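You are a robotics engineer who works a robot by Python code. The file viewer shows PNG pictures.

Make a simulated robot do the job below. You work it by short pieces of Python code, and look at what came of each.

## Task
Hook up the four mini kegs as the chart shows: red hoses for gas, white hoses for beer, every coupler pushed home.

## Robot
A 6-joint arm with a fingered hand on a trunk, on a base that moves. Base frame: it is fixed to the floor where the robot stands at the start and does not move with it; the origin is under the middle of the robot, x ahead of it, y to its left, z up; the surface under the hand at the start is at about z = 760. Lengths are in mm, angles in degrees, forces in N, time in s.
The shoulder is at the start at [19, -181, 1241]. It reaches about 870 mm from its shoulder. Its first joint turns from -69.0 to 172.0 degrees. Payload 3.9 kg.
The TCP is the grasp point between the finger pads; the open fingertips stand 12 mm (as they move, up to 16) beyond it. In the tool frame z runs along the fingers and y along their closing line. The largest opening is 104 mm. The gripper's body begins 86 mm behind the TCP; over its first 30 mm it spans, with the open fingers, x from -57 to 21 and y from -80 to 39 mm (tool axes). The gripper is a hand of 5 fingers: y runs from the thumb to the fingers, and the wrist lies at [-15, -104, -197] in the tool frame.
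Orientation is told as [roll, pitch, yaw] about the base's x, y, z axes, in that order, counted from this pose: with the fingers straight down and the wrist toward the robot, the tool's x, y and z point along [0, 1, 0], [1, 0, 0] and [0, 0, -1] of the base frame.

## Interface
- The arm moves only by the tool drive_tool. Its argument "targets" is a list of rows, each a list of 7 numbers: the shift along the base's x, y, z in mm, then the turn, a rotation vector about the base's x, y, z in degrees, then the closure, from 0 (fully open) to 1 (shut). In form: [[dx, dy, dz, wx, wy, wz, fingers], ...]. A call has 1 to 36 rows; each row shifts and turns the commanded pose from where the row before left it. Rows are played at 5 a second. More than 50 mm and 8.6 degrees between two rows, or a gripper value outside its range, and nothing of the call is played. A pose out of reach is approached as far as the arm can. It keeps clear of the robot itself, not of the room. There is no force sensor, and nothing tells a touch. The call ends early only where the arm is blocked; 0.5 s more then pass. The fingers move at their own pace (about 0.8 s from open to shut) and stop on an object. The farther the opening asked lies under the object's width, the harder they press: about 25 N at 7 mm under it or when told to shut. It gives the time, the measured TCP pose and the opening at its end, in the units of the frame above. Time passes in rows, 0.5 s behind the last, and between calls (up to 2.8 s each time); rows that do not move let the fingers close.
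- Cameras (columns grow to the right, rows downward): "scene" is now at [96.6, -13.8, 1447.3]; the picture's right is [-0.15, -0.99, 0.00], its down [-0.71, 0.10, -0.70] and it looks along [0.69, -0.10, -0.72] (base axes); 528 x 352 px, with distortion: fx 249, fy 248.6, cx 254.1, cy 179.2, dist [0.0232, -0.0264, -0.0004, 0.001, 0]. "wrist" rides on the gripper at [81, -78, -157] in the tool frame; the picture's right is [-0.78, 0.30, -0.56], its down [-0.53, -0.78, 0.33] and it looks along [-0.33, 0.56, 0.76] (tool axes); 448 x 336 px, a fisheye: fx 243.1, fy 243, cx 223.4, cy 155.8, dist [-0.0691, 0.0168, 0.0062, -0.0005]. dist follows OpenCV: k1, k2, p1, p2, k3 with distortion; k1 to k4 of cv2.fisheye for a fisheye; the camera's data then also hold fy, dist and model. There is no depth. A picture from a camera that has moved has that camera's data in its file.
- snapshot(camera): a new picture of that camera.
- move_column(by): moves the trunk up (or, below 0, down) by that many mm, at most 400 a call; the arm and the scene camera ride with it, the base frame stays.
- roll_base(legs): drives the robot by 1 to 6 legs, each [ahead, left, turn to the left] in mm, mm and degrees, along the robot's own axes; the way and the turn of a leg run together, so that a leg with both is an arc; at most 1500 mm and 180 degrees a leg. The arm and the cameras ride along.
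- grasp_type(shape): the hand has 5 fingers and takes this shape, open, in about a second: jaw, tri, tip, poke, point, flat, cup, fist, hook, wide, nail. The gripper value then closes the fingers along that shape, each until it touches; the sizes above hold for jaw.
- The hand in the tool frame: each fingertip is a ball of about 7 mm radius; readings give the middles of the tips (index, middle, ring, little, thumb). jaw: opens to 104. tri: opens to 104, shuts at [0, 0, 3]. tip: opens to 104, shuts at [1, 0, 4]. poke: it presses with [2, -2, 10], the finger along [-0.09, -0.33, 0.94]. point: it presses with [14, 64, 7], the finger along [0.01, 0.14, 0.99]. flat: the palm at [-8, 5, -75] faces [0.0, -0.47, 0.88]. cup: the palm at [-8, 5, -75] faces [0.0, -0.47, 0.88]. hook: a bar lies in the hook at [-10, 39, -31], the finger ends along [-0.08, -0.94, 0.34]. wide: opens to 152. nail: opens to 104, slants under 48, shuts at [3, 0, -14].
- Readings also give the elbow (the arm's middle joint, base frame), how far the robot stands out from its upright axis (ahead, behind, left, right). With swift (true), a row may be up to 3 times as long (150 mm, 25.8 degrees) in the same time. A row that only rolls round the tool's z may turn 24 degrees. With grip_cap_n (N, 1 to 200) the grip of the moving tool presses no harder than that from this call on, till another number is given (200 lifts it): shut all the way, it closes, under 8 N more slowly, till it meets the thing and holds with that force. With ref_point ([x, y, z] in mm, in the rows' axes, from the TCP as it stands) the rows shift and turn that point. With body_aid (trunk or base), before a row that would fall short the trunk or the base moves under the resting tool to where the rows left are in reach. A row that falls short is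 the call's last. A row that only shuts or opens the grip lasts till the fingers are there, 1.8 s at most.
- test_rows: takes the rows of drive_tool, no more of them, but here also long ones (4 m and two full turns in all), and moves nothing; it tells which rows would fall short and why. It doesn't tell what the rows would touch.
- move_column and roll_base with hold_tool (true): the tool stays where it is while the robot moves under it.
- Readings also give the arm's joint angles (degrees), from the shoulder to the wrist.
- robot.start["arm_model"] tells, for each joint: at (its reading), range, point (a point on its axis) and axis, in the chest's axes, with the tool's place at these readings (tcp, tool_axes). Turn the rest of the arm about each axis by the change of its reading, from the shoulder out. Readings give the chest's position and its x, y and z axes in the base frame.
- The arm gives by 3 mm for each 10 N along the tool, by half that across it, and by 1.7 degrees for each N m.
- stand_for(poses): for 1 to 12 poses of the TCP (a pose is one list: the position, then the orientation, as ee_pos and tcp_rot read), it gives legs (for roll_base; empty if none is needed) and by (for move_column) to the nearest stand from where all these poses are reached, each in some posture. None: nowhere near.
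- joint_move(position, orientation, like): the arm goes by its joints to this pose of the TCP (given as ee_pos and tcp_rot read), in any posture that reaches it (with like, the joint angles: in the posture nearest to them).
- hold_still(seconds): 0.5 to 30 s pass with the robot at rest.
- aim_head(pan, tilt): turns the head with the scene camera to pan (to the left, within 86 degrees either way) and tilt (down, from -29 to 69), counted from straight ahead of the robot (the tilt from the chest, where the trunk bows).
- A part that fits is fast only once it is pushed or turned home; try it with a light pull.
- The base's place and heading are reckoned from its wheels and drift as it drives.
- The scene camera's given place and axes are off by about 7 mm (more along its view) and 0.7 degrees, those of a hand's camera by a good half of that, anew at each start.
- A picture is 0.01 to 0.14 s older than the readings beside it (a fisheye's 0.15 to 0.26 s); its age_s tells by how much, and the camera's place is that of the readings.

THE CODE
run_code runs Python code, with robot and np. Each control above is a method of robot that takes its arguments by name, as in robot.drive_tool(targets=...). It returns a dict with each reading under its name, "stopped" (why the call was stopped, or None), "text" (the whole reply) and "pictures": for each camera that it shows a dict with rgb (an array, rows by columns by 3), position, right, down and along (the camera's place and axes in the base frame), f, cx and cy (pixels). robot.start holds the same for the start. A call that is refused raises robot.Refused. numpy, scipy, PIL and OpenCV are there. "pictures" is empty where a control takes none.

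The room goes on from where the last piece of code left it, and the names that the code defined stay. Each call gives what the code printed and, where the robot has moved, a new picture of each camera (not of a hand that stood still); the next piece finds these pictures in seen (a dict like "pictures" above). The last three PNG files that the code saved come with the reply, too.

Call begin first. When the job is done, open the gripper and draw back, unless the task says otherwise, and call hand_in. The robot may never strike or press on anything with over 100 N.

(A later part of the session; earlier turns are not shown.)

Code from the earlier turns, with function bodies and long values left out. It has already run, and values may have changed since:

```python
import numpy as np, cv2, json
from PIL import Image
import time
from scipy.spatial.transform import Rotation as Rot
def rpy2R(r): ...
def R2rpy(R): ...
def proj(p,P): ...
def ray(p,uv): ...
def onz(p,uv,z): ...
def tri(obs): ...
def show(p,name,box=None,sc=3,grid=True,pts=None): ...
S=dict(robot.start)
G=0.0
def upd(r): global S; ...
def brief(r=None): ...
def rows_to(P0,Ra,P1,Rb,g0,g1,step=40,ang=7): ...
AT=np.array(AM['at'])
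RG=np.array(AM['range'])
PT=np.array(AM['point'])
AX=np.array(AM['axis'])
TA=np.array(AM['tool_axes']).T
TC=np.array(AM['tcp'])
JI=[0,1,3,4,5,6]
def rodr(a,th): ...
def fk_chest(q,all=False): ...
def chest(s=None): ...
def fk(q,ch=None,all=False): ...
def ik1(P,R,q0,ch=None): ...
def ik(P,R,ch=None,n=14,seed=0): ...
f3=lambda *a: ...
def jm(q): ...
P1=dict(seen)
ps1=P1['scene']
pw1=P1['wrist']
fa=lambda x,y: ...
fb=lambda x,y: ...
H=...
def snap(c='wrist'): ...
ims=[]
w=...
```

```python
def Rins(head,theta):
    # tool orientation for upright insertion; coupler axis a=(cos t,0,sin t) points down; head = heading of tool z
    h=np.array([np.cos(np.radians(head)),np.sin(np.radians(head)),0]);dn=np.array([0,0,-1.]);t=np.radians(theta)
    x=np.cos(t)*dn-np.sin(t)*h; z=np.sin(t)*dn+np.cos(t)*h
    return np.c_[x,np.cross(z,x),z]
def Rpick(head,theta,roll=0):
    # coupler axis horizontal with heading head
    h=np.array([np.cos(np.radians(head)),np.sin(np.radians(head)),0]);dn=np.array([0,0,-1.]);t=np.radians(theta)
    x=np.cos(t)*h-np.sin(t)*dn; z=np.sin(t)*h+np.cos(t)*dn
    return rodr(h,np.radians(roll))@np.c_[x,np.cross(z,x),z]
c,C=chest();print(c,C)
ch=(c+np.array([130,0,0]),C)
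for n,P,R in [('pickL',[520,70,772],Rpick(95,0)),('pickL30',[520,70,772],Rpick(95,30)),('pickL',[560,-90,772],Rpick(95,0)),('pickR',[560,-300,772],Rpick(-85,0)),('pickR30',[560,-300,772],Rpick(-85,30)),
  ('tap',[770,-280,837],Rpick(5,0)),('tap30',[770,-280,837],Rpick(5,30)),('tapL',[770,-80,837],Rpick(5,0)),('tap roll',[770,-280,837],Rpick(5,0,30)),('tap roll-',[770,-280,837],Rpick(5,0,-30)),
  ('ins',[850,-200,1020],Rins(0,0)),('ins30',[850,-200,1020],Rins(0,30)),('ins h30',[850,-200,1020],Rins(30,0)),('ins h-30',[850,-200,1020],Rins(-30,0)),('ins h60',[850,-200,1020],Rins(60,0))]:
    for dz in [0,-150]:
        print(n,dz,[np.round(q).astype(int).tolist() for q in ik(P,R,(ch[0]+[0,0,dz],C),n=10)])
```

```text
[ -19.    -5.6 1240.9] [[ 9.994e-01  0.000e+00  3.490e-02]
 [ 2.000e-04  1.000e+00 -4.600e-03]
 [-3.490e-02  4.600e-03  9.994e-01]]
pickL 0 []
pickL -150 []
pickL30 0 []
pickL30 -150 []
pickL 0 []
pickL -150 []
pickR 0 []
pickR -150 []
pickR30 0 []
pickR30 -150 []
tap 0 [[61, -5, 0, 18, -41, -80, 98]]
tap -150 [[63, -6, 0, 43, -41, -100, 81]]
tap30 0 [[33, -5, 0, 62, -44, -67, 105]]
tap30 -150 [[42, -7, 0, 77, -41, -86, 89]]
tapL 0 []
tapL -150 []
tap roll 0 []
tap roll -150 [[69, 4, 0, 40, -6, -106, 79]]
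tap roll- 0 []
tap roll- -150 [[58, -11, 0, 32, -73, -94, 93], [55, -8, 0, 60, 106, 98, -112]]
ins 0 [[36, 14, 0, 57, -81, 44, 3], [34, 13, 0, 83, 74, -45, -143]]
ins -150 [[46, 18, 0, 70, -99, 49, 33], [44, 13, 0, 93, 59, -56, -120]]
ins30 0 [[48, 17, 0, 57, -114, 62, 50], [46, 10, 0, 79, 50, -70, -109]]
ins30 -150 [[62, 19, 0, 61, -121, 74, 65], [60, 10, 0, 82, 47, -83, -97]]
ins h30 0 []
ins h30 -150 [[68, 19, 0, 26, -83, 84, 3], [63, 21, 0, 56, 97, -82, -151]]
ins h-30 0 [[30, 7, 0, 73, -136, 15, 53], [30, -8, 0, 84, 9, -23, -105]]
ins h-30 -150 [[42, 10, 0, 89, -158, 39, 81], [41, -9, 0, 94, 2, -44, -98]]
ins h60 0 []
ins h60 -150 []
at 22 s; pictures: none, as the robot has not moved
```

```python
AXn=AX/np.maximum(np.linalg.norm(AX,axis=1),1e-9)[:,None]
def _K(a): return np.array([[0,-a[2],a[1]],[a[2],0,-a[0]],[-a[1],a[0],0]])
KK=[_K(a) for a in AXn]
U,_,Vt=np.linalg.svd(TA);TA=U@Vt
def fkv(Q):
    N=len(Q);R=np.tile(np.eye(3),(N,1,1));t=np.zeros((N,3));ps=[];ax=[]
    for i in JI:
        ps.append(R@PT[i]+t);ax.append(R@AXn[i])
        th=np.radians(Q[:,i]-AT[i])[:,None,None]
        Ri=np.eye(3)+np.sin(th)*KK[i]+(1-np.cos(th))*(KK[i]@KK[i])
        ti=PT[i]-Ri@PT[i]
        t=np.einsum('nij,nj->ni',R,ti)+t;R=R@Ri
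    return R@TC+t,R@TA,np.stack(ps,1),np.stack(ax,1)
def ikv(Pc,Rc,Q0,it=40,mar=0.):
    Q=Q0.copy();lo=RG[:,0]+mar;hi=RG[:,1]-mar;lo[2]=hi[2]=0
    for k in range(it):
        p,r,ps,ax=fkv(Q)
        e=np.c_[Pc-p,200*Rot.from_matrix(Rc@r.transpose(0,2,1)).as_rotvec()]
        if k==it-1: break
        J=np.concatenate([np.cross(ax,p[:,None]-ps),200*ax],2)  # N,6j,6
        A=J@J.transpose(0,2,1)+np.eye(6)*(400 if k<it-12 else 20)
        dq=np.degrees(np.linalg.solve(A,(J@e[:,:,None]))[:,:,0])
        m=np.abs(dq).max(1,keepdims=True);dq*=np.minimum(1,25/np.maximum(m,1e-9))
        Q[:,JI]+=dq;Q=np.clip(Q,lo,hi)
    return Q,np.linalg.norm(e,axis=1)
SEEDS=np.array([[30,20,0,80,a,b,c_] for a in (-120,-40,40,120) for b in(-70,70) for c_ in(-100,0,100)],float)
def margin(q): 
    q=np.atleast_2d(q); return np.minimum(q[:,JI]-RG[JI,0],RG[JI,1]-q[:,JI]).min(1)
def ikmany(poses,ch):
    c,C=ch;n=len(SEEDS)
    Pc=np.repeat(np.array([C.T@(np.array(P,float)-c) for P,R in poses]),n,0);Rc=np.repeat(np.array([C.T@R for P,R in poses]),n,0)
    Q,e=ikv(Pc,Rc,np.tile(SEEDS,(len(poses),1)))
    out=[]
    for i in range(len(poses)):
        o=[]
        for q,ee in zip(Q[i*n:(i+1)*n],e[i*n:(i+1)*n]):
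            if ee<1 and not any(np.abs(q-x).max()<3 for x in o): o.append(q)
        out.append(o)
    return out
def ik(P,R,ch=None): return ikmany([(P,R)],ch or chest())[0]
t=time.time()
for dz in [0,100]:
  ch=(np.array([-19,0,1241.+dz]),C)
  for head in [95,140,185,-130,-105,-85,-60,-30,5,50]:
    xs=[300,400,500,600];ys=[0,-100,-200,-300,-400,-500]
    o=ikmany([([x,y,772],Rpick(head,0)) for x in xs for y in ys],ch)
    print(dz,head,' | '.join(' '.join('%2d'%max(margin(np.array(o[i*6+j]))) if o[i*6+j] else ' .' for j in range(6)) for i in range(4)))
print(time.time()-t)
```

```text
0 95  .  . 13 16 17  . |  .  . 18 29 36 50 |  .  3 19 37 52 59 |  .  8 20 33 43  .
0 140  4 25 34 40 36 44 |  5 23 41 51 49 43 |  7 21 35 43 41  . | 11 21 31 39  .  .
0 185 13 17 23 27 28 18 | 16 16 17 17 15 10 | 18 21 20 19  .  . |  .  .  .  .  .  .
0 -130  .  .  .  .  .  . |  .  .  .  .  .  . |  .  7  7  .  .  . |  .  .  .  .  .  .
0 -105  .  .  .  .  .  . |  .  .  .  .  .  . |  .  .  .  .  .  . |  .  .  .  .  .  .
0 -85  .  .  .  .  .  . |  .  .  .  .  .  2 |  .  .  .  .  .  . |  .  .  .  .  .  .
0 -60  .  .  .  .  .  . |  .  .  .  .  .  2 |  .  2  3  5  .  . |  .  .  .  .  .  .
0 -30  .  .  .  .  .  4 |  .  .  2  1  4 11 |  .  0  7  9 15 25 |  .  .  .  .  .  .
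0 5  .  . 11 15 18 25 |  .  . 11 17 21 27 |  .  4 14 19 28 35 |  . 10 19 20 18  .
0 50  .  .  2 20 23 22 |  .  2  3 24 37 46 |  .  8  9 24 39 51 |  2 13 12 24 34 36
100 95  .  . 19 35 37 43 |  .  2 20 37 52 63 |  .  7 20 34 46 42 |  3 11 21 31  .  .
100 140 10 27 45 48 51 54 | 10 25 41 54 50 37 | 12 25 38 41 30  . |  . 19  .  .  .  .
100 185 16 29 30 31 27 19 | 17 28 28 27 21  . | 16 21 30  .  .  . |  .  .  .  .  .  .
100 -130  0  4  4  6  9  . |  4  9 10 13  .  . |  .  .  .  .  .  . |  .  .  .  .  .  .
100 -105  .  .  .  .  4  6 |  1  4  1  1  .  . |  .  .  .  .  .  . |  .  .  .  .  .  .
100 -85  .  .  .  .  1  7 |  .  0  .  0  8  . |  .  .  .  .  .  . |  .  .  .  .  .  .
100 -60  .  .  0  0  3 11 |  4  2  5  7 13  . |  .  .  .  .  .  . |  .  .  .  .  .  .
100 -30  .  1  4 14 15 22 |  .  7  8 17 21 30 |  .  . 14 12  .  . |  .  .  .  .  .  .
100 5  .  . 15 17 34 42 |  .  2 17 18 31 43 |  .  8 19 19 30 24 |  .  .  .  .  .  .
100 50  .  4  6 25 42 42 |  .  8  9 24 39 52 |  0 12 12 24 35 45 |  . 14 15 24  6  .
7.481670141220093
at 22 s; pictures: none, as the robot has not moved
```

```python
upd(robot.grasp_type(shape='tri'))
V=[]
for pan,tilt in [(45,60),(0,69),(-45,60)]:
    r=upd(robot.aim_head(pan=pan,tilt=tilt)); p=snap('scene'); V.append(p)
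for i,n in enumerate('abc'): show(V[i],n,None,2)
```

```text
at 30 s; pictures: scene, wrist, a.png, b.png, c.png
```

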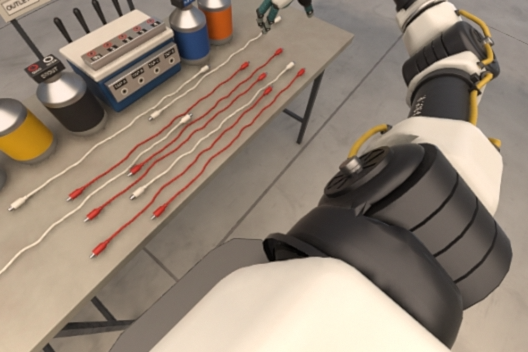

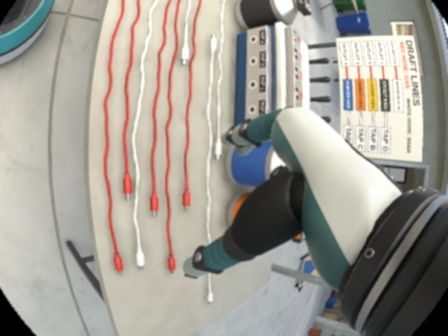

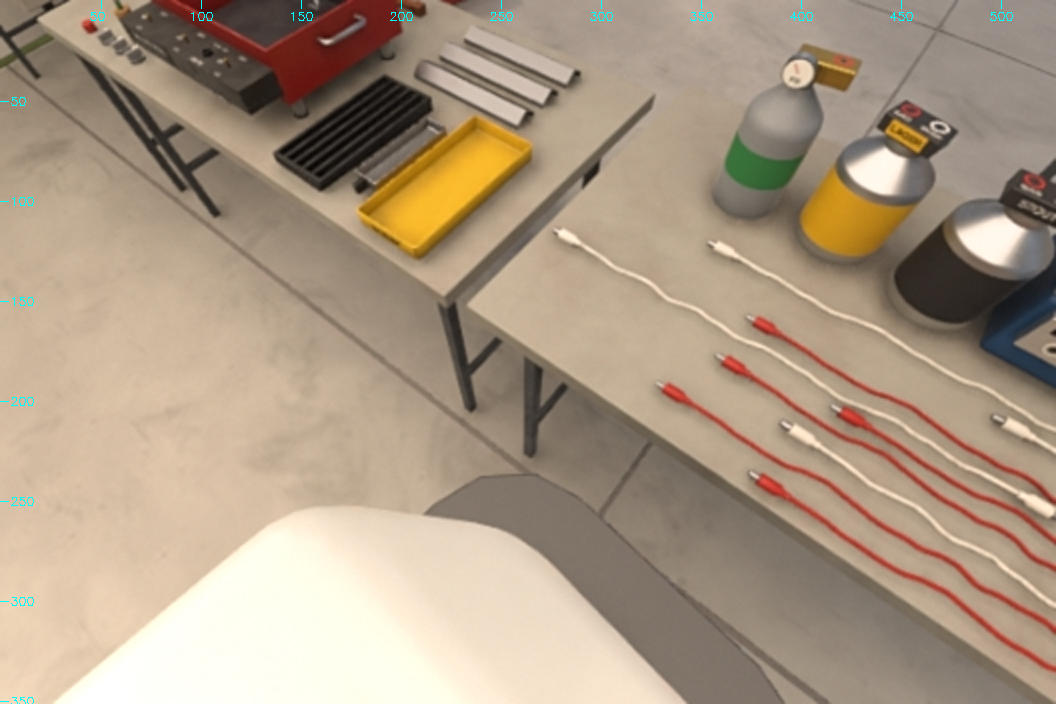

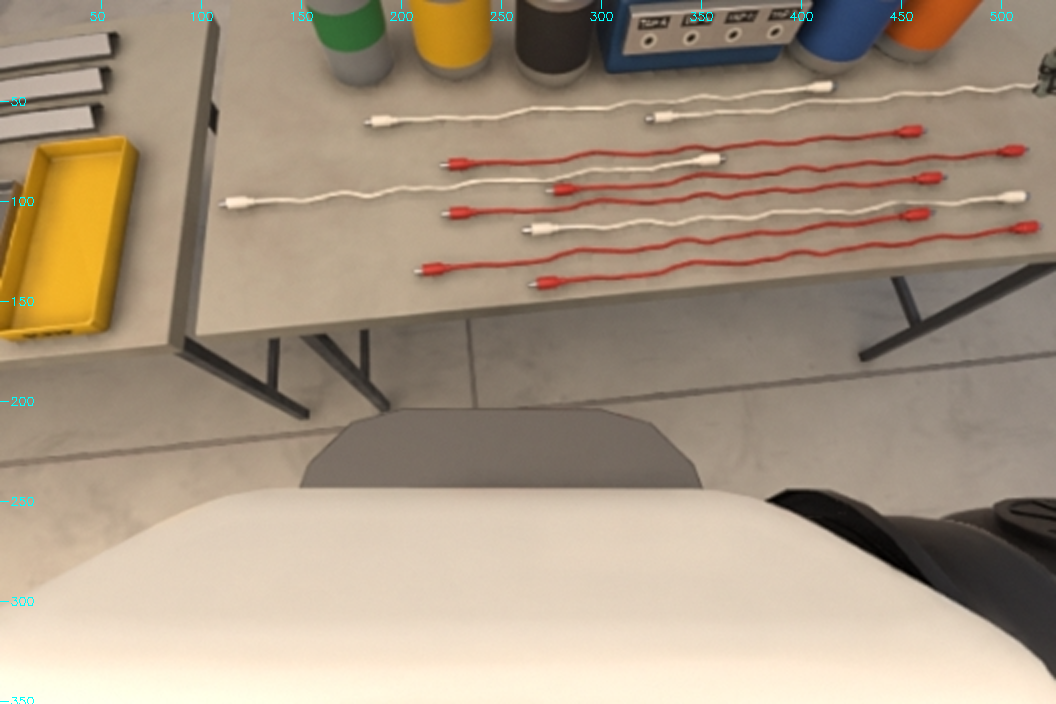

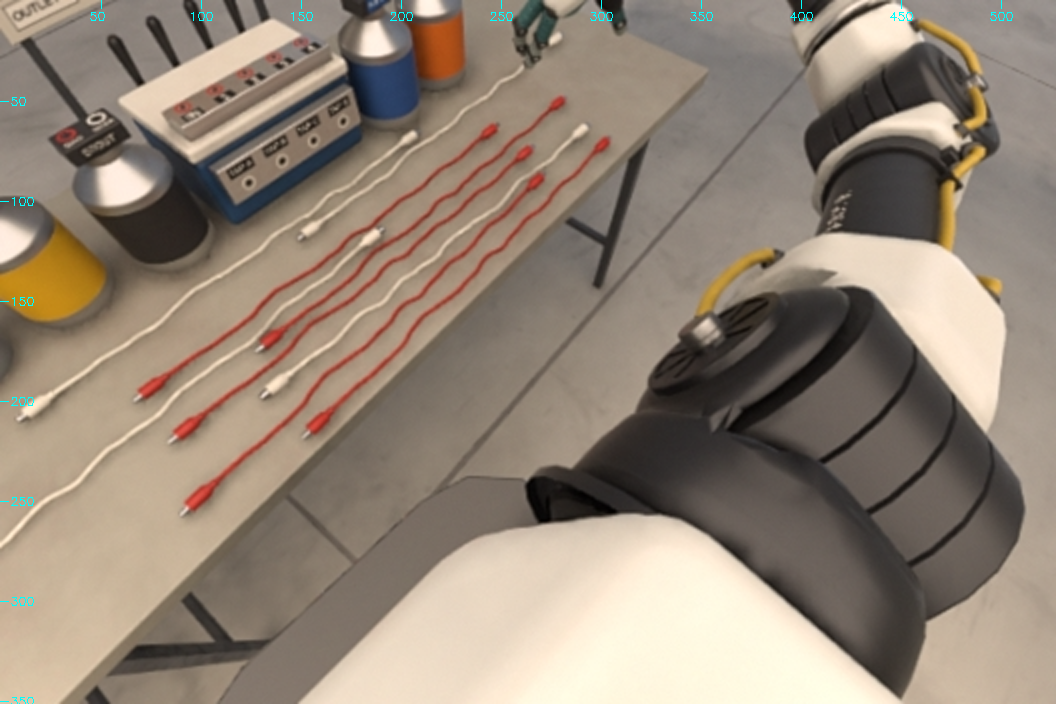

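```python
p=V[1]
for n,uv in [('leg L',(387,408)),('leg other',(306,415)),('leg R',(862,359))]: print(n,onz(p,np.array(uv)/2,0).round())
for z in (300,800,1100,1200): print(z,onz(p,np.array([(400,410),(600,410),(302,485),(700,485),(500,490)])/2,z).round().tolist())
print(onz(p,np.array([(197,333),(1050,263)])/2,760).round())
upd(robot.aim_head(pan=-8,tilt=45))
print(S['text'])
upd(robot.move_column(by=100));print(S['text'])
```

```text
leg L [[404. 353.   0.]]
leg other [[384. 586.   0.]]
leg R [[  555. -1052.     0.]]
300 [[328.0, 247.0, 300.0], [328.0, -211.0, 300.0], [161.0, 448.0, 300.0], [162.0, -416.0, 300.0], [150.0, 17.0, 300.0]]
800 [[210.0, 133.0, 800.0], [210.0, -119.0, 800.0], [118.0, 244.0, 800.0], [118.0, -233.0, 800.0], [112.0, 6.0, 800.0]]
1100 [[139.0, 65.0, 1100.0], [139.0, -64.0, 1100.0], [92.0, 122.0, 1100.0], [92.0, -122.0, 1100.0], [89.0, 0.0, 1100.0]]
1200 [[115.0, 43.0, 1200.0], [115.0, -46.0, 1200.0], [83.0, 81.0, 1200.0], [83.0, -86.0, 1200.0], [81.0, -2.0, 1200.0]]
[[ 331.  439.  760.]
 [ 444. -815.  760.]]
clock: 33.0
ee_pos: [448.7, -581.1, 1060.7]
tcp_rot: [-24.6, 11.3, 55.7]
finger_gap: 97.8
shape: tri
fingertips: [[9.7, 57.4, 2.5], [-8.9, 58.9, 3.8], [-25.7, -7.0, -54.6], [-37.1, -7.9, -62.0], [0.2, -58.5, 2.1]]
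joint angles: [24.2, 75.9, 0.0, 66.5, -89.3, 79.4, 91.0]
elbow: [80.3, -501.8, 1175.7]
trunk travel left (down, up): [-345.0, 112.0]
robot x, y, heading: [2.0, 1.8, -0.1]
stands out: [502.0, 284.0, 284.0, 703.0]
chest position: [-19.0, -5.6, 1240.9]
chest axes: [[0.9994, 0.0002, -0.0349], [0.0, 1.0, 0.0046], [0.0349, -0.0046, 0.9994]]
head pan, tilt: [-8.1, 45.1]
clock: 35.2
ee_pos: [449.1, -581.5, 1159.7]
tcp_rot: [-24.5, 11.2, 55.8]
finger_gap: 97.8
shape: tri
fingertips: [[9.7, 57.4, 2.5], [-8.9, 58.9, 3.8], [-25.7, -7.0, -54.6], [-37.1, -7.9, -62.0], [0.2, -58.5, 2.1]]
joint angles: [27.2, 72.1, 0.0, 64.5, -94.5, 82.2, 90.4]
elbow: [84.2, -494.7, 1270.6]
trunk travel left (down, up): [-445.0, 12.0]
robot x, y, heading: [2.0, 1.8, -0.1]
stands out: [502.0, 284.0, 284.0, 703.0]
chest position: [-28.7, -6.6, 1342.9]
chest axes: [[1.0, 0.0, -0.0011], [0.0, 1.0, 0.0047], [0.0011, -0.0047, 1.0]]
head pan, tilt: [-8.1, 45.1]
at 35 s; pictures: scene, wrist
```

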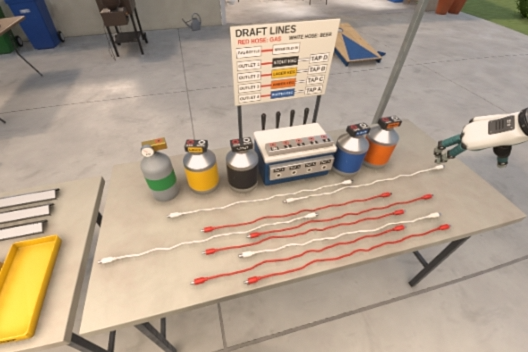

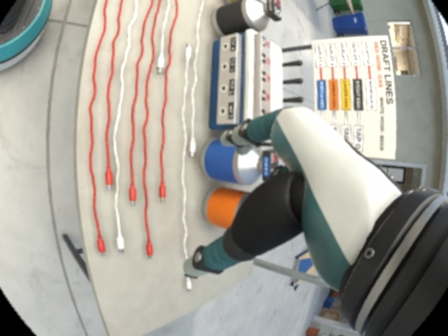

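```python
pw=robot.start['pictures']['wrist'];Rs=rpy2R(robot.start['tcp_rot'])
CAMR=np.array([[-0.78,0.30,-0.56],[-0.53,-0.78,0.33],[-0.33,0.56,0.76]])
def camtool(p,s):
    R=rpy2R(s['tcp_rot']);return R.T@(p['position']-np.array(s['ee_pos'])),np.array([p['right'],p['down'],p['along']])@R
print(camtool(pw,robot.start));print(camtool(seen['wrist'],S))
CP,CR=camtool(pw,robot.start)
def vcam(P,R):
    M=CR@R.T
    d=dict(pw);d.pop('rgb');d.update(position=np.array(P)+R@CP,right=M[0],down=M[1],along=M[2]);return d
q0=np.array(S['joint angles']);best=[]
rs=np.random.RandomState(0)
for i in range(4000):
    q=q0+rs.randn(7)*np.array([12,12,0,15,40,30,50])
    if margin(q)[0]<5: continue
    P,R=fk(q)
    if P[2]<950 or P[1]>-400: continue
    uv=proj(vcam(P,R),[[150,0,800],[150,0,500]])
    best.append((np.abs(uv-np.array([120,130])).max()+np.abs(q-q0).max()*.5,q.round(),P.round(),uv.round()))
best.sort(key=lambda x:x[0])
for b in best[:5]: print(b)
```

```text
(array([  80.33915505,  -79.65990312, -159.7       ]), array([[-0.77751404,  0.29384343, -0.556     ],
       [-0.53184097, -0.77912942,  0.3319    ],
       [-0.33576693,  0.55371482,  0.762     ]]))
(array([  80.96592632,  -79.20402149, -159.36305016]), array([[-0.77689917,  0.29645869, -0.55548517],
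       [-0.53447541, -0.77686468,  0.33285413],
       [-0.33295353,  0.55551583,  0.7619538 ]]))
(np.float64(50.15585815604399), array([ 21.,  71.,   0.,  78., -62., 106.,  99.]), array([ 349., -403., 1200.]), array([[103., 102.],
       [ 86., 152.]]))
(np.float64(54.4545765617546), array([ 10.,  78.,   0.,  59., -65., 108., 108.]), array([ 303., -510., 1149.]), array([[108.,  90.],
       [119., 144.]]))
(np.float64(58.762500774230595), array([ 13.,  72.,   0.,  74., -68., 107.,  99.]), array([ 323., -437., 1142.]), array([[133.,  84.],
       [123., 139.]]))
(np.float64(61.132148798465956), array([ 31.,  72.,   0.,  63., -78., 110., 115.]), array([ 357., -490., 1208.]), array([[ 73.,  88.],
       [ 80., 137.]]))
(np.float64(61.86256481675703), array([ 26.,  91.,   0.,  79., -57., 105., 115.]), array([ 311., -452., 1329.]), array([[ 92.,  87.],
       [ 86., 127.]]))
at 35 s; pictures: none, as the robot has not moved
```

```python
jm([13,76,0,62,-62,108,108]);brief()
w=snap();
show(w,'a',None,2,pts=proj(w,[[x,0,z] for x in (0,100,200,284) for z in (300,500,760,900)]))
```

```text
{'stopped': None, 'clock': 39.1, 'ee_pos': [317.8, -484.8, 1166.0], 'tcp_rot': [20.4, -6.6, 60.3], 'finger_gap': 97.8, 'joint angles': [11.7, 77.1, 0.0, 62.5, -60.4, 107.1, 107.9], 'elbow': [55.6, -506.1, 1274.9]}
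at 40 s; pictures: scene, wrist, a.png
```

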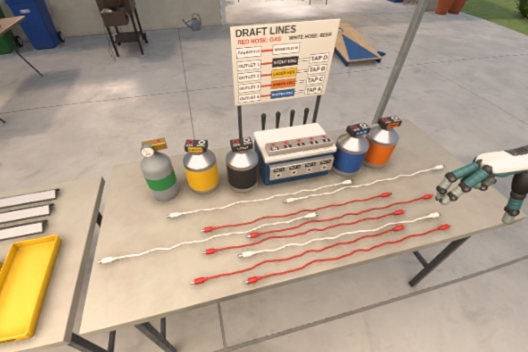

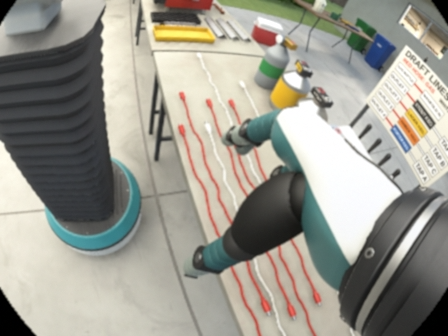

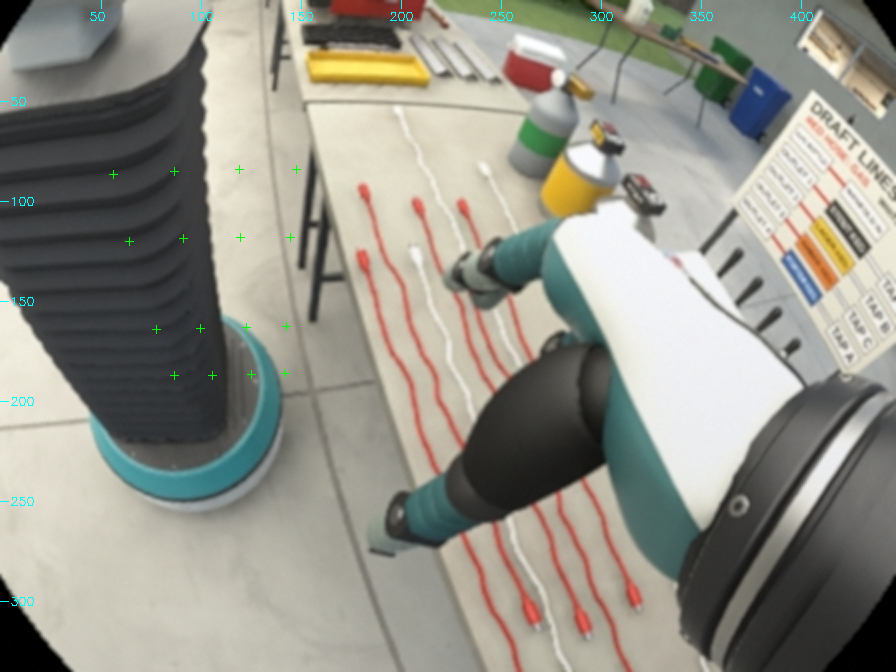

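```python
def Rz(a): return rodr(np.array([0,0,1.]),np.radians(a))
def Ry(a): return rodr(np.array([0,1.,0]),np.radians(a))
def chest_at(bx,by,bh,z):
    k=(1343-z)/102.
    return np.array([bx,by,0])+Rz(bh)@np.array([-31+10*k,-5,0])+[0,0,z],Rz(bh)@Ry(2*k)
TN=np.array([np.cos(np.radians(5.3)),np.sin(np.radians(5.3))]);TE=np.array([331,439.])@TN
def stand_ok(bx,by,bh,clr=35):
    cs=np.array([[140,70],[140,-70],[90,150],[90,-150],[-90,150],[-90,-150],[-140,70],[-140,-70]])@Rz(bh)[:2,:2].T+[bx,by]
    if (cs@TN).max()>TE-clr: return False
    for L in [(404,353),(384,586),(545,-1030)]:
        if np.hypot(bx-L[0],by-L[1])<284+20+clr: return False
    return True
def stand_search(poses,bxs,bys,bhs,zs,top=8):
    res=[]
    for bh in bhs:
      for z in zs:
        st=[(bx,by) for bx in bxs for by in bys if stand_ok(bx,by,bh)]
        if not st: continue
        c0,C=chest_at(0,0,bh,z)
        o=ikmany([(np.array(P,float)-[bx,by,0],R) for bx,by in st for P,R in poses],(c0,C))
        for i,(bx,by) in enumerate(st):
            oo=o[i*len(poses):(i+1)*len(poses)]
            if not all(oo): continue
            for sg in (1,-1):
                qs=[]
                for x in oo:
                    x=[q for q in x if np.sign(q[5])==sg]
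                    if not x: break
                    qs.append(max(x,key=lambda q:min(margin(q)[0],q[3]-25)))
                else: res.append((round(min(min(margin(q)[0],q[3]-25) for q in qs)),bx,by,bh,z,[np.round(q).astype(int).tolist() for q in qs]))
    res.sort(key=lambda x:-x[0])
    for r in res[:top]: print(r)
    return res
t=time.time()
r=stand_search([([690,205,772],Rpick(95,0)),([845,70,1030],Rins(-10,0))],[50,100,150],[0,100,200],[0,20,40,60],[1240,1340])
print(time.time()-t)
```

```text
(42, 50, 0, 60, 1240, [[17, 19, 0, 78, -12, -71, 55], [-24, 73, 0, 88, -52, -40, 44]])
(41, 50, 200, 40, 1240, [[12, 18, 0, 88, -3, -67, 37], [-8, 70, 0, 77, -104, -14, 87]])
(34, 100, 200, 40, 1340, [[5, 11, 0, 76, -13, -51, 42], [-12, 57, 0, 75, -120, -20, 91]])
(34, 100, 0, 60, 1340, [[13, 11, 0, 64, -23, -56, 64], [-17, 50, 0, 82, -75, -33, 42]])
(33, 50, 100, 60, 1340, [[4, 24, 0, 70, -9, -53, 62], [-33, 68, 0, 72, -81, -39, 75]])
(29, 150, 0, 60, 1340, [[7, 6, 0, 72, -27, -60, 65], [-23, 48, 0, 92, -71, -40, 35]])
(28, 50, 100, 40, 1240, [[23, 5, 0, 75, -16, -66, 37], [11, 38, 0, 85, -25, -11, -27]])
(27, 50, 0, 60, 1340, [[21, 15, 0, 52, -19, -51, 62], [-8, 51, 0, 70, -85, -26, 53]])
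1.6852381229400635
at 40 s; pictures: none, as the robot has not moved
```

```python
def base(): return np.array(S['robot x, y, heading'],float)
def goto_base(bx,by,bh,hold=False):
    assert stand_ok(bx,by,bh,25)
    x,y,h=base();legs=[]
    d=np.array([bx-x,by-y,0]);dh=bh-h
    # turn where there is more room
    first_turn=(np.array([x,y])@TN)<(np.array([bx,by])@TN)
    hh=bh if (first_turn and abs(dh)>1) else h
    if first_turn and abs(dh)>1: legs.append([0,0,float(dh)])
    if np.linalg.norm(d)>3:
        l=Rz(-hh)@d;legs.append([float(l[0]),float(l[1]),0])
    if not first_turn and abs(dh)>1: legs.append([0,0,float(dh)])
    if not legs: return
    kw={'hold_tool':True} if hold else {}
    upd(robot.roll_base(legs=legs,**kw));print('base',S['robot x, y, heading'],S['stopped'])
def pose(): return np.array(S['ee_pos'],float),rpy2R(S['tcp_rot'])
def look_at(P):
    x,y,h=base();c,C=chest()
    d=C.T@(np.array(P,float)-(c+C@np.array([90,0,210])))
    pan=np.degrees(np.arctan2(d[1],d[0]));tilt=np.degrees(np.arctan2(-d[2],np.hypot(d[0],d[1])))
    upd(robot.aim_head(pan=float(np.clip(pan,-85,85)),tilt=float(np.clip(tilt,-28,68))))
goto_base(80,60,45)
look_at([750,50,850]);print(S['text'])
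```

```text
base [73.8, 63.0, 46.0] None
clock: 47.6
ee_pos: [646.0, -49.9, 1165.9]
tcp_rot: [20.5, -6.3, 106.6]
finger_gap: 97.8
shape: tri
fingertips: [[9.7, 57.4, 2.5], [-8.9, 58.9, 3.8], [-25.7, -7.0, -54.6], [-37.1, -7.9, -62.0], [0.2, -58.5, 2.1]]
joint angles: [12.0, 77.0, 0.0, 62.4, -60.7, 107.5, 108.0]
elbow: [477.7, -250.9, 1275.6]
trunk travel left (down, up): [-445.0, 12.0]
robot x, y, heading: [73.7, 62.9, 46.0]
stands out: [401.0, 311.0, 296.0, 729.0]
chest position: [60.1, 31.2, 1341.1]
chest axes: [[0.6935, 0.7205, -0.0008], [-0.7205, 0.6935, 0.0046], [0.0039, -0.0026, 1.0]]
head pan, tilt: [-50.7, 48.0]
at 48 s; pictures: scene, wrist
```

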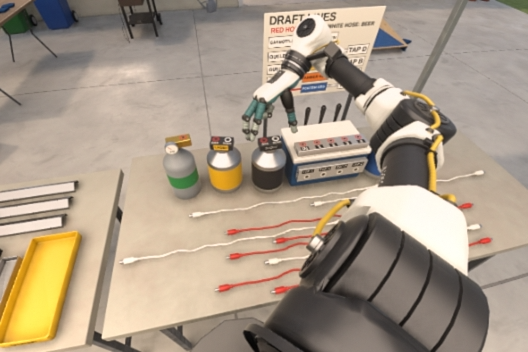

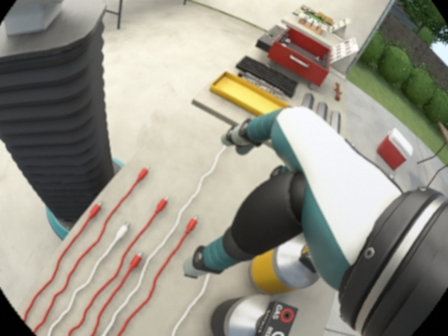

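```python
HS=[((9,15,3),9),((-9,15,3),9),((0,-15,3),9),((9,32,-15),11),((-9,32,-15),11),((0,-28,-25),12),((9,35,-55),14),((-45,25,-55),14),((0,-40,-60),20),((-15,0,-75),42),((-15,-35,-110),45),((-15,-70,-150),48),((-15,-104,-197),55),((81,-79,-159),32),((55,-85,-170),30)]
KEG={'gas':(825,255,1035),'lager':(845,91,995),'stout':(830,-74,995),'porter':(860,-547,995),'amber':(890,-697,995)}
def env_dist(X):
    X=np.atleast_2d(X);D={}
    def box(c,h,yaw=5.3):
        l=np.abs((X-np.array(c))@Rz(yaw))-np.array(h)
        return np.linalg.norm(np.maximum(l,0),axis=1)+np.minimum(l.max(1),0)
    D['table']=box([770,-270,740],[375,750,20])
    for k,(x,y,z) in KEG.items():
        r=np.hypot(X[:,0]-x,X[:,1]-y)
        d1=np.hypot(np.maximum(r-65,0),np.maximum(X[:,2]-(z-75),0))
        D[k]=np.minimum(d1,box([x,y,z-35],[26,44,35]))
    D['box']=box([900,-305,845],[108,155,85])
    D['taps']=box([1030,-295,950],[25,120,90])
    D['chart']=box([1100,-285,1080],[15,215,320])
    return D
def arm_spheres(q,ch=None):
    P,R,pts=fk(q,ch,True)
    X=[P+R@np.array(c) for c,r in HS];Rr=[r for c,r in HS]
    for a,b,r in [(1,2,60),(2,3,58),(3,4,48)]:
        for t in np.linspace(0,1,5): X.append(pts[a]*(1-t)+pts[b]*t);Rr.append(r)
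    return np.array(X),np.array(Rr)
def clearance(q,ch=None,skip=0):
    X,r=arm_spheres(q,ch);X=X[skip:];r=r[skip:];D=env_dist(X)
    k=min(D,key=lambda k:(D[k]-r).min());i=int(np.argmin(D[k]-r))
    return round(float(D[k][i]-r[i])),k,i+skip
def jpath_clear(qa,qb):
    qa=np.array(qa,float);qb=np.array(qb,float)
    return min(clearance(qa+(qb-qa)*t) for t in np.linspace(0,1,25))
def qnow(): return np.array(S['joint angles'],float)
for P,R in [([690,100,1100],Rpick(95,0)),([690,100,1100],Rpick(95,30)),([750,50,1150],Rins(10,45)),([750,50,1150],Rins(10,0))]:
    for q in ik(P,R): print(P,q.round(),margin(q).round(),jpath_clear(qnow(),q))
```

```text
[690, 100, 1100] [  21.   30.    0.  115.    6. -108.   41.] [7.] (132, 'gas', 0)
[690, 100, 1100] [  22.   56.    0.  107. -147.   98. -133.] [17.] (129, 'lager', 3)
[690, 100, 1100] [-33. 123.   0. 123.  47. -51. 116.] [21.] (131, 'gas', 0)
at 48 s; pictures: none, as the robot has not moved
```

```python
def jmove(P,R,sg=-1,minclear=25,like=None):
    qs=[q for q in ik(P,R) if (sg is None or np.sign(q[5])==sg)]
    assert qs,'no ik'
    q=min(qs,key=lambda q:np.abs(q-(qnow() if like is None else np.array(like))).sum())
    c=jpath_clear(qnow(),q);print('jmove',q.round(),c)
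    assert c[0]>minclear
    return upd(robot.joint_move(position=[float(x) for x in P],orientation=[float(x) for x in R2rpy(R)],like=[float(x) for x in q]))
def path_check(P0,Ra,rows,ch=None,skip=0):
    c,C=ch or chest();q=qnow()[None];P=np.array(P0,float);R=Ra;mm=999;cl=(999,);dq=0
    for r in rows:
        P=P+np.array(r[:3]);R=Rot.from_rotvec(r[3:6],degrees=True).as_matrix()@R
        qn,e=ikv((C.T@(P-c))[None],(C.T@R)[None],q,it=10)
        dq=max(dq,np.abs(qn-q).max());q=qn
        if e[0]>2: return dict(ok=False,at=P.round(),q=q[0].round(),e=e[0])
        mm=min(mm,margin(q)[0]);cl=min(cl,clearance(q[0],(c,C),skip))
    return dict(ok=True,margin=round(mm),clear=cl,dq=round(dq),q=q[0].round().astype(int).tolist())
def plan(wps,g=None,step=35,ang=6):
    P,R=pose();g0=G if g is None else g;rows=[]
    for w in wps:
        P1=np.array(w[0],float);R1=R if w[1] is None else w[1]
        rows+=rows_to(P,R,P1,R1,g0,g0,step,ang);P,R=P1,R1
    return rows
def play(rows,**kw):
    for i in range(0,len(rows),36):
        upd(robot.drive_tool(targets=[[float(x) for x in r] for r in rows[i:i+36]],**kw))
        if S['stopped']: print('STOPPED',S['stopped']);return False
    return True
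def go(*wps,g=None,step=35,ang=6,minclear=10,skip=0,dry=False,quiet=False):
    global G
    rows=plan(wps,g,step,ang);pc=path_check(*pose(),rows,skip=skip)
    if not quiet or not pc['ok']: print('go',len(rows),pc)
    if dry: return pc
    assert pc['ok'] and pc['clear'][0]>=minclear,pc
    if g is not None: G=g
    ok=play(rows)
    assert ok
    if not quiet:
        P,R=pose();Rt=[w[1] for w in wps if w[1] is not None]
        print('  at',P,'err',(P-np.array(wps[-1][0])).round(1),Rot.from_matrix(R@Rt[-1].T).as_rotvec(degrees=True).round(1) if Rt else '')
def wsnap():
    p=snap('wrist');p['P'],p['R']=pose();p['q']=qnow();p['tips']=S['fingertips'];p['base']=base();return p
jmove([670,130,1030],Rpick(95,0));brief()
w=wsnap();show(w,'a')
```

```text
jmove [ 16.  18.   0. 111.  -6. -99.  38.] (83, 'gas', 0)
{'stopped': None, 'clock': 55.9, 'ee_pos': [670.6, 130.5, 1029.9], 'tcp_rot': [-0.2, -0.2, 4.8], 'finger_gap': 97.8, 'joint angles': [15.7, 18.6, 0.0, 112.0, -5.6, -99.2, 38.4], 'elbow': [370.0, -50.2, 1051.2]}
at 57 s; pictures: scene, wrist, a.png
```

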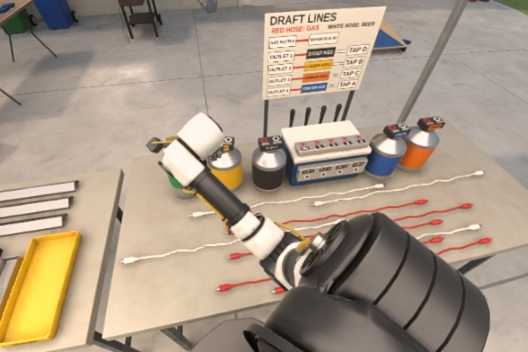

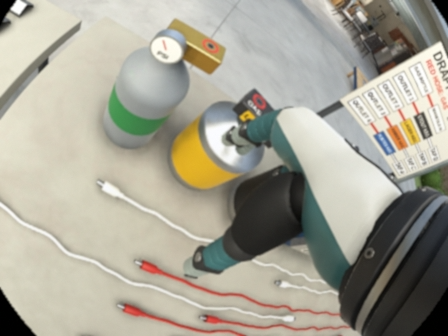

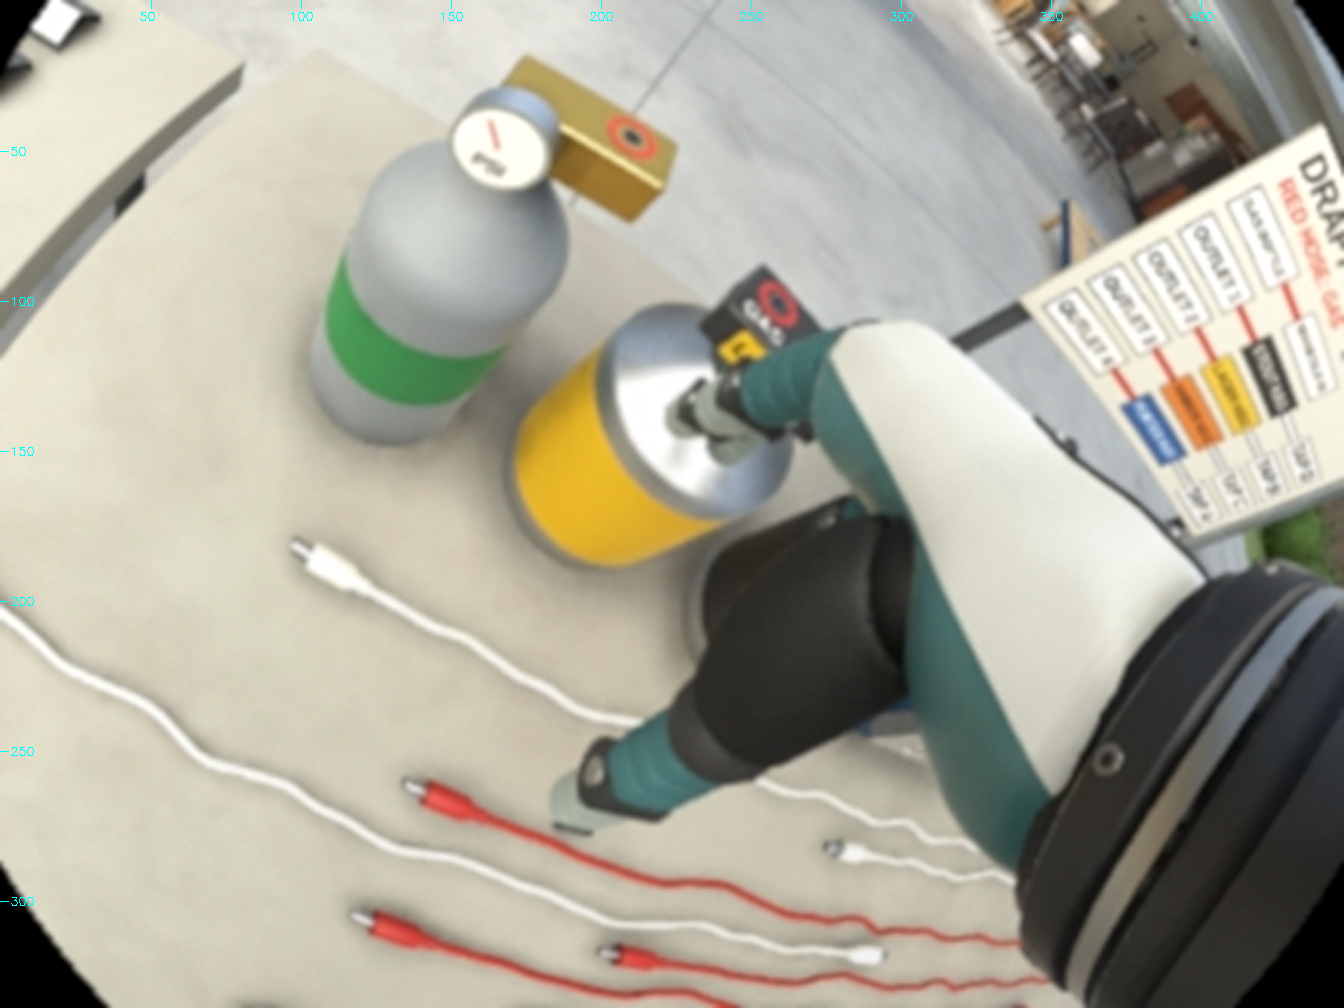

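```python
PORT={'gas':np.array([831,213,1026.]),'lagerG':np.array([853,111,992.]),'lagerB':np.array([845,70,992.]),'stoutG':np.array([832,-53,992.]),'stoutB':np.array([836,-95,992.])}
HMASK=np.array([(200,170),(222,120),(275,100),(310,100),(448,190),(448,336),(335,336),(300,245),(250,262),(195,250),(195,200)],np.float32)
def visible(cam,X):
    X=np.atleast_2d(X);uv=proj(cam,X);fr=((X-cam['position'])@cam['along'])>0
    return np.array([f and 15<u<433 and 15<v<321 and np.hypot(u-223,v-156)<225 and cv2.pointPolygonTest(HMASK,(float(u),float(v)),True)<-10 for (u,v),f in zip(uv,fr)])
X=np.array(list(PORT.values()))
cands=[]
for n,R in [('p95',Rpick(95,0)),('p120',Rpick(120,0)),('p60',Rpick(60,0)),('p30,30',Rpick(30,30)),('p95,30',Rpick(95,30)),('i0,60',Rins(0,60)),('i0,30',Rins(0,30)),('i-20,30',Rins(-20,30)),('i20,30',Rins(20,30)),('i20,0',Rins(20,0))]:
    Ps=[np.array([x,y,z],float) for x in (700,750,800,850) for y in (-150,-75,0,75,150) for z in (1050,1100,1150)]
    o=ikmany([(P,R) for P in Ps],chest());b=[]
    for P,qs in zip(Ps,o):
        for q in qs:
            if q[5]<-8 and margin(q)[0]>6 and q[1]<85 and clearance(q)[0]>30:
                cam=vcam(P,R);v=visible(cam,X);d=np.linalg.norm(X-cam['position'],axis=1)
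                b.append((round((v*250/d).sum(),1),P.tolist(),q.round().astype(int).tolist(),v.astype(int).tolist()))
    b.sort(key=lambda x:-x[0]);print(n,b[:2])
```

```text
p95 [(np.float64(4.1), [850.0, 75.0, 1100.0], [40, 35, 0, 77, 11, -87, 28], [1, 1, 1, 1, 1]), (np.float64(3.8), [850.0, 75.0, 1050.0], [36, 34, 0, 74, 11, -80, 29], [1, 1, 0, 1, 1])]
p120 [(np.float64(4.2), [850.0, 0.0, 1100.0], [27, 57, 0, 81, 48, -76, 8], [1, 1, 1, 1, 1]), (np.float64(4.1), [850.0, 75.0, 1100.0], [39, 42, 0, 77, 33, -82, 5], [1, 1, 1, 1, 1])]
p60 [(np.float64(3.4), [800.0, -75.0, 1100.0], [13, 60, 0, 97, 25, -99, 74], [0, 1, 1, 1, 1]), (np.float64(3.3), [800.0, 75.0, 1050.0], [36, 25, 0, 77, -13, -98, 60], [1, 1, 1, 0, 0])]
p30,30 [(np.float64(3.9), [700.0, 75.0, 1050.0], [13, 17, 0, 109, -27, -104, 104], [1, 1, 1, 1, 1]), (np.float64(3.6), [700.0, 150.0, 1050.0], [23, 5, 0, 97, -40, -99, 101], [1, 1, 1, 1, 1])]
p95,30 [(np.float64(3.6), [850.0, 0.0, 1050.0], [6, 66, 0, 82, 65, -47, 44], [1, 1, 1, 0, 1]), (np.float64(3.1), [850.0, 0.0, 1100.0], [5, 73, 0, 86, 69, -48, 48], [1, 1, 1, 0, 1])]
i0,60 [(np.float64(5.0), [850.0, 0.0, 1050.0], [13, 64, 0, 82, 79, -55, -66], [1, 1, 1, 1, 1]), (np.float64(4.4), [850.0, -75.0, 1050.0], [-5, 82, 0, 77, 108, -42, -79], [1, 1, 1, 1, 1])]
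i0,30 [(np.float64(5.5), [850.0, 0.0, 1050.0], [-16, 68, 0, 93, 28, -11, -29], [1, 1, 1, 1, 1]), (np.float64(4.7), [850.0, 75.0, 1050.0], [4, 49, 0, 94, 35, -31, -55], [1, 1, 1, 1, 0])]
i-20,30 [(np.float64(4.7), [850.0, 0.0, 1050.0], [-4, 52, 0, 95, 3, -36, -16], [0, 1, 1, 1, 1]), (np.float64(4.6), [800.0, 0.0, 1050.0], [-17, 59, 0, 104, -7, -38, 4], [1, 1, 1, 1, 1])]
i20,30 [(np.float64(5.7), [850.0, 0.0, 1050.0], [-8, 78, 0, 80, 137, -27, -136], [1, 1, 1, 1, 1]), (np.float64(4.9), [850.0, 75.0, 1050.0], [6, 61, 0, 87, 92, -33, -105], [1, 1, 1, 1, 0])]
i20,0 [(np.float64(5.4), [800.0, 0.0, 1050.0], [-24, 75, 0, 74, -147, -39, 133], [1, 1, 1, 1, 1]), (np.float64(5.1), [850.0, -75.0, 1100.0], [-30, 85, 0, 59, -143, -52, 143], [1, 1, 1, 1, 1])]
at 57 s; pictures: none, as the robot has not moved
```

```python
SV=[w]
for P,R in [([720,90,1075],Rpick(35,25)),([800,75,1080],Rpick(60,0)),([850,75,1100],Rpick(95,0)),([850,10,1100],Rpick(115,0)),([850,0,1070],Rins(0,60)),([840,30,1065],Rins(-10,35)),([790,0,1065],Rins(-20,30)),([760,60,1065],Rins(-20,50))]:
    go((P,R),g=0.7,minclear=25)
    robot.hold_still(seconds=0.5)
    upd(robot.hold_still(seconds=0.5))
    SV.append(wsnap())
ims=[show(p,None,None,1,False,pts=proj(p,X)) for p in SV]
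Image.fromarray(np.vstack([np.hstack(ims[i*3:i*3+3]) for i in range(3)])).save('a.png')
```

```text
go 11 {'ok': True, 'margin': 8, 'clear': (107, 'lager', 0), 'dq': 5, 'q': [21, 19, 0, 105, -24, -107, 94]}
  at [ 719.5   90.3 1074.6] err [-0.5  0.3 -0.4] [ 0.4 -0.2  0.3]
go 6 {'ok': True, 'margin': 8, 'clear': (73, 'lager', 0), 'dq': 7, 'q': [38, 25, 0, 79, -13, -102, 58]}
  at [ 799.9   75.4 1080.5] err [-0.1  0.4  0.5] [-0.1  0.1 -0.1]
go 6 {'ok': True, 'margin': 15, 'clear': (77, 'lager', 0), 'dq': 6, 'q': [40, 35, 0, 77, 11, -87, 28]}
  at [ 851.8   74.4 1099.4] err [ 1.8 -0.6 -0.6] [-0.1 -0.1 -0. ]
go 4 {'ok': True, 'margin': 30, 'clear': (93, 'lager', 0), 'dq': 8, 'q': [29, 54, 0, 83, 42, -78, 14]}
  at [ 848.3   10.5 1100.2] err [-1.7  0.5  0.2] [-0.3  0.3  0.3]
go 12 {'ok': True, 'margin': 39, 'clear': (65, 'stout', 2), 'dq': 8, 'q': [13, 66, 0, 83, 79, -56, -63]}
  at [ 8.4940e+02 -2.0000e-01  1.0697e+03] err [-0.6 -0.2 -0.3] [0.2 0.2 0.1]
go 5 {'ok': True, 'margin': 45, 'clear': (52, 'lager', 0), 'dq': 14, 'q': [-3, 58, 0, 99, 24, -35, -28]}
  at [ 840.8   28.1 1065.9] err [ 0.8 -1.9  0.9] [ 0.1 -0.1 -0. ]
go 2 {'ok': True, 'margin': 37, 'clear': (54, 'lager', 0), 'dq': 20, 'q': [-21, 66, 0, 107, -8, -41, 12]}
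  at [ 790.3    1.3 1065.5] err [0.3 1.3 0.5] [-0.1 -0.2  0.1]
go 4 {'ok': True, 'margin': 31, 'clear': (65, 'lager', 0), 'dq': 19, 'q': [-1, 53, 0, 113, 23, -60, -14]}
  at [ 759.8   60.  1064.9] err [-0.2  0.  -0.1] [-0.2  0.2 -0.1]
at 81 s; pictures: scene, wrist, a.png
```

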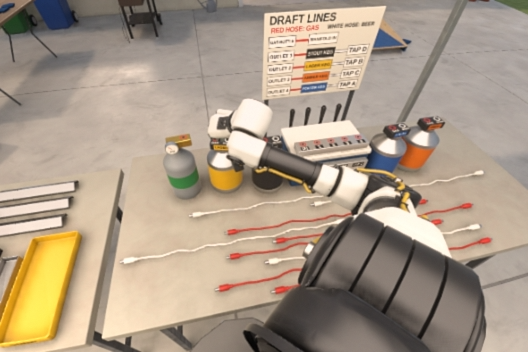

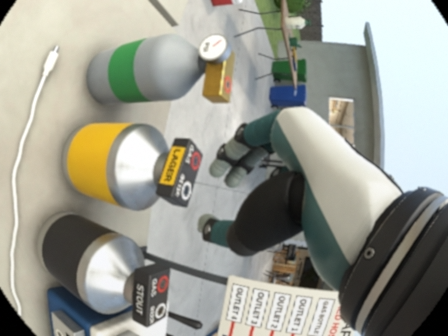

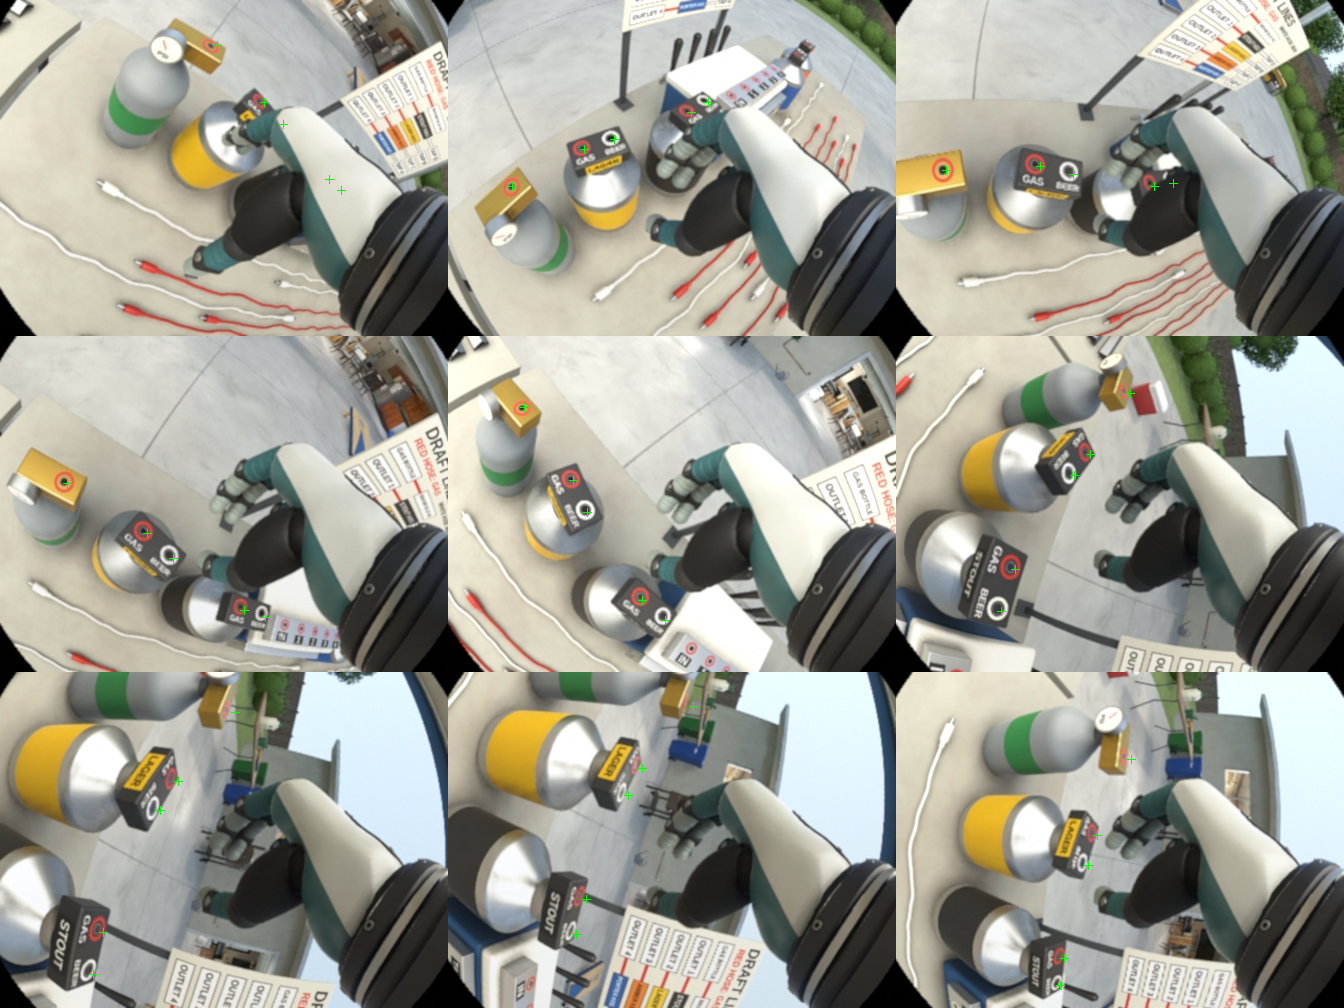

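```python
def basis(n):
    n=np.array(n,float);n/=np.linalg.norm(n)
    if abs(n[2])>.9: u=np.array([0,-1.,0]);v=np.array([-1.,0,0])
    else: u=np.cross([0,0,1.],n);u/=np.linalg.norm(u);v=np.array([0,0,-1.])
    return u,v
def rect(p,X,n=(0,0,1),half=24,res=.25):
    u,v=basis(n);g=np.arange(-half,half+1e-6,res);a,b=np.meshgrid(g,g)
    W=np.array(X)+a.reshape(-1,1)*u+b.reshape(-1,1)*v
    uv=proj(p,W).astype(np.float32)
    return cv2.remap(p['rgb'],uv[:,0].reshape(a.shape),uv[:,1].reshape(a.shape),cv2.INTER_CUBIC)
rows=[]
for k,Xp in PORT.items():
    rows.append(np.hstack([rect(p,Xp-[0,0,3],res=.3) for p in SV]))
Image.fromarray(np.vstack(rows)).save('a.png')
```

```text
at 81 s; pictures: a.png
```

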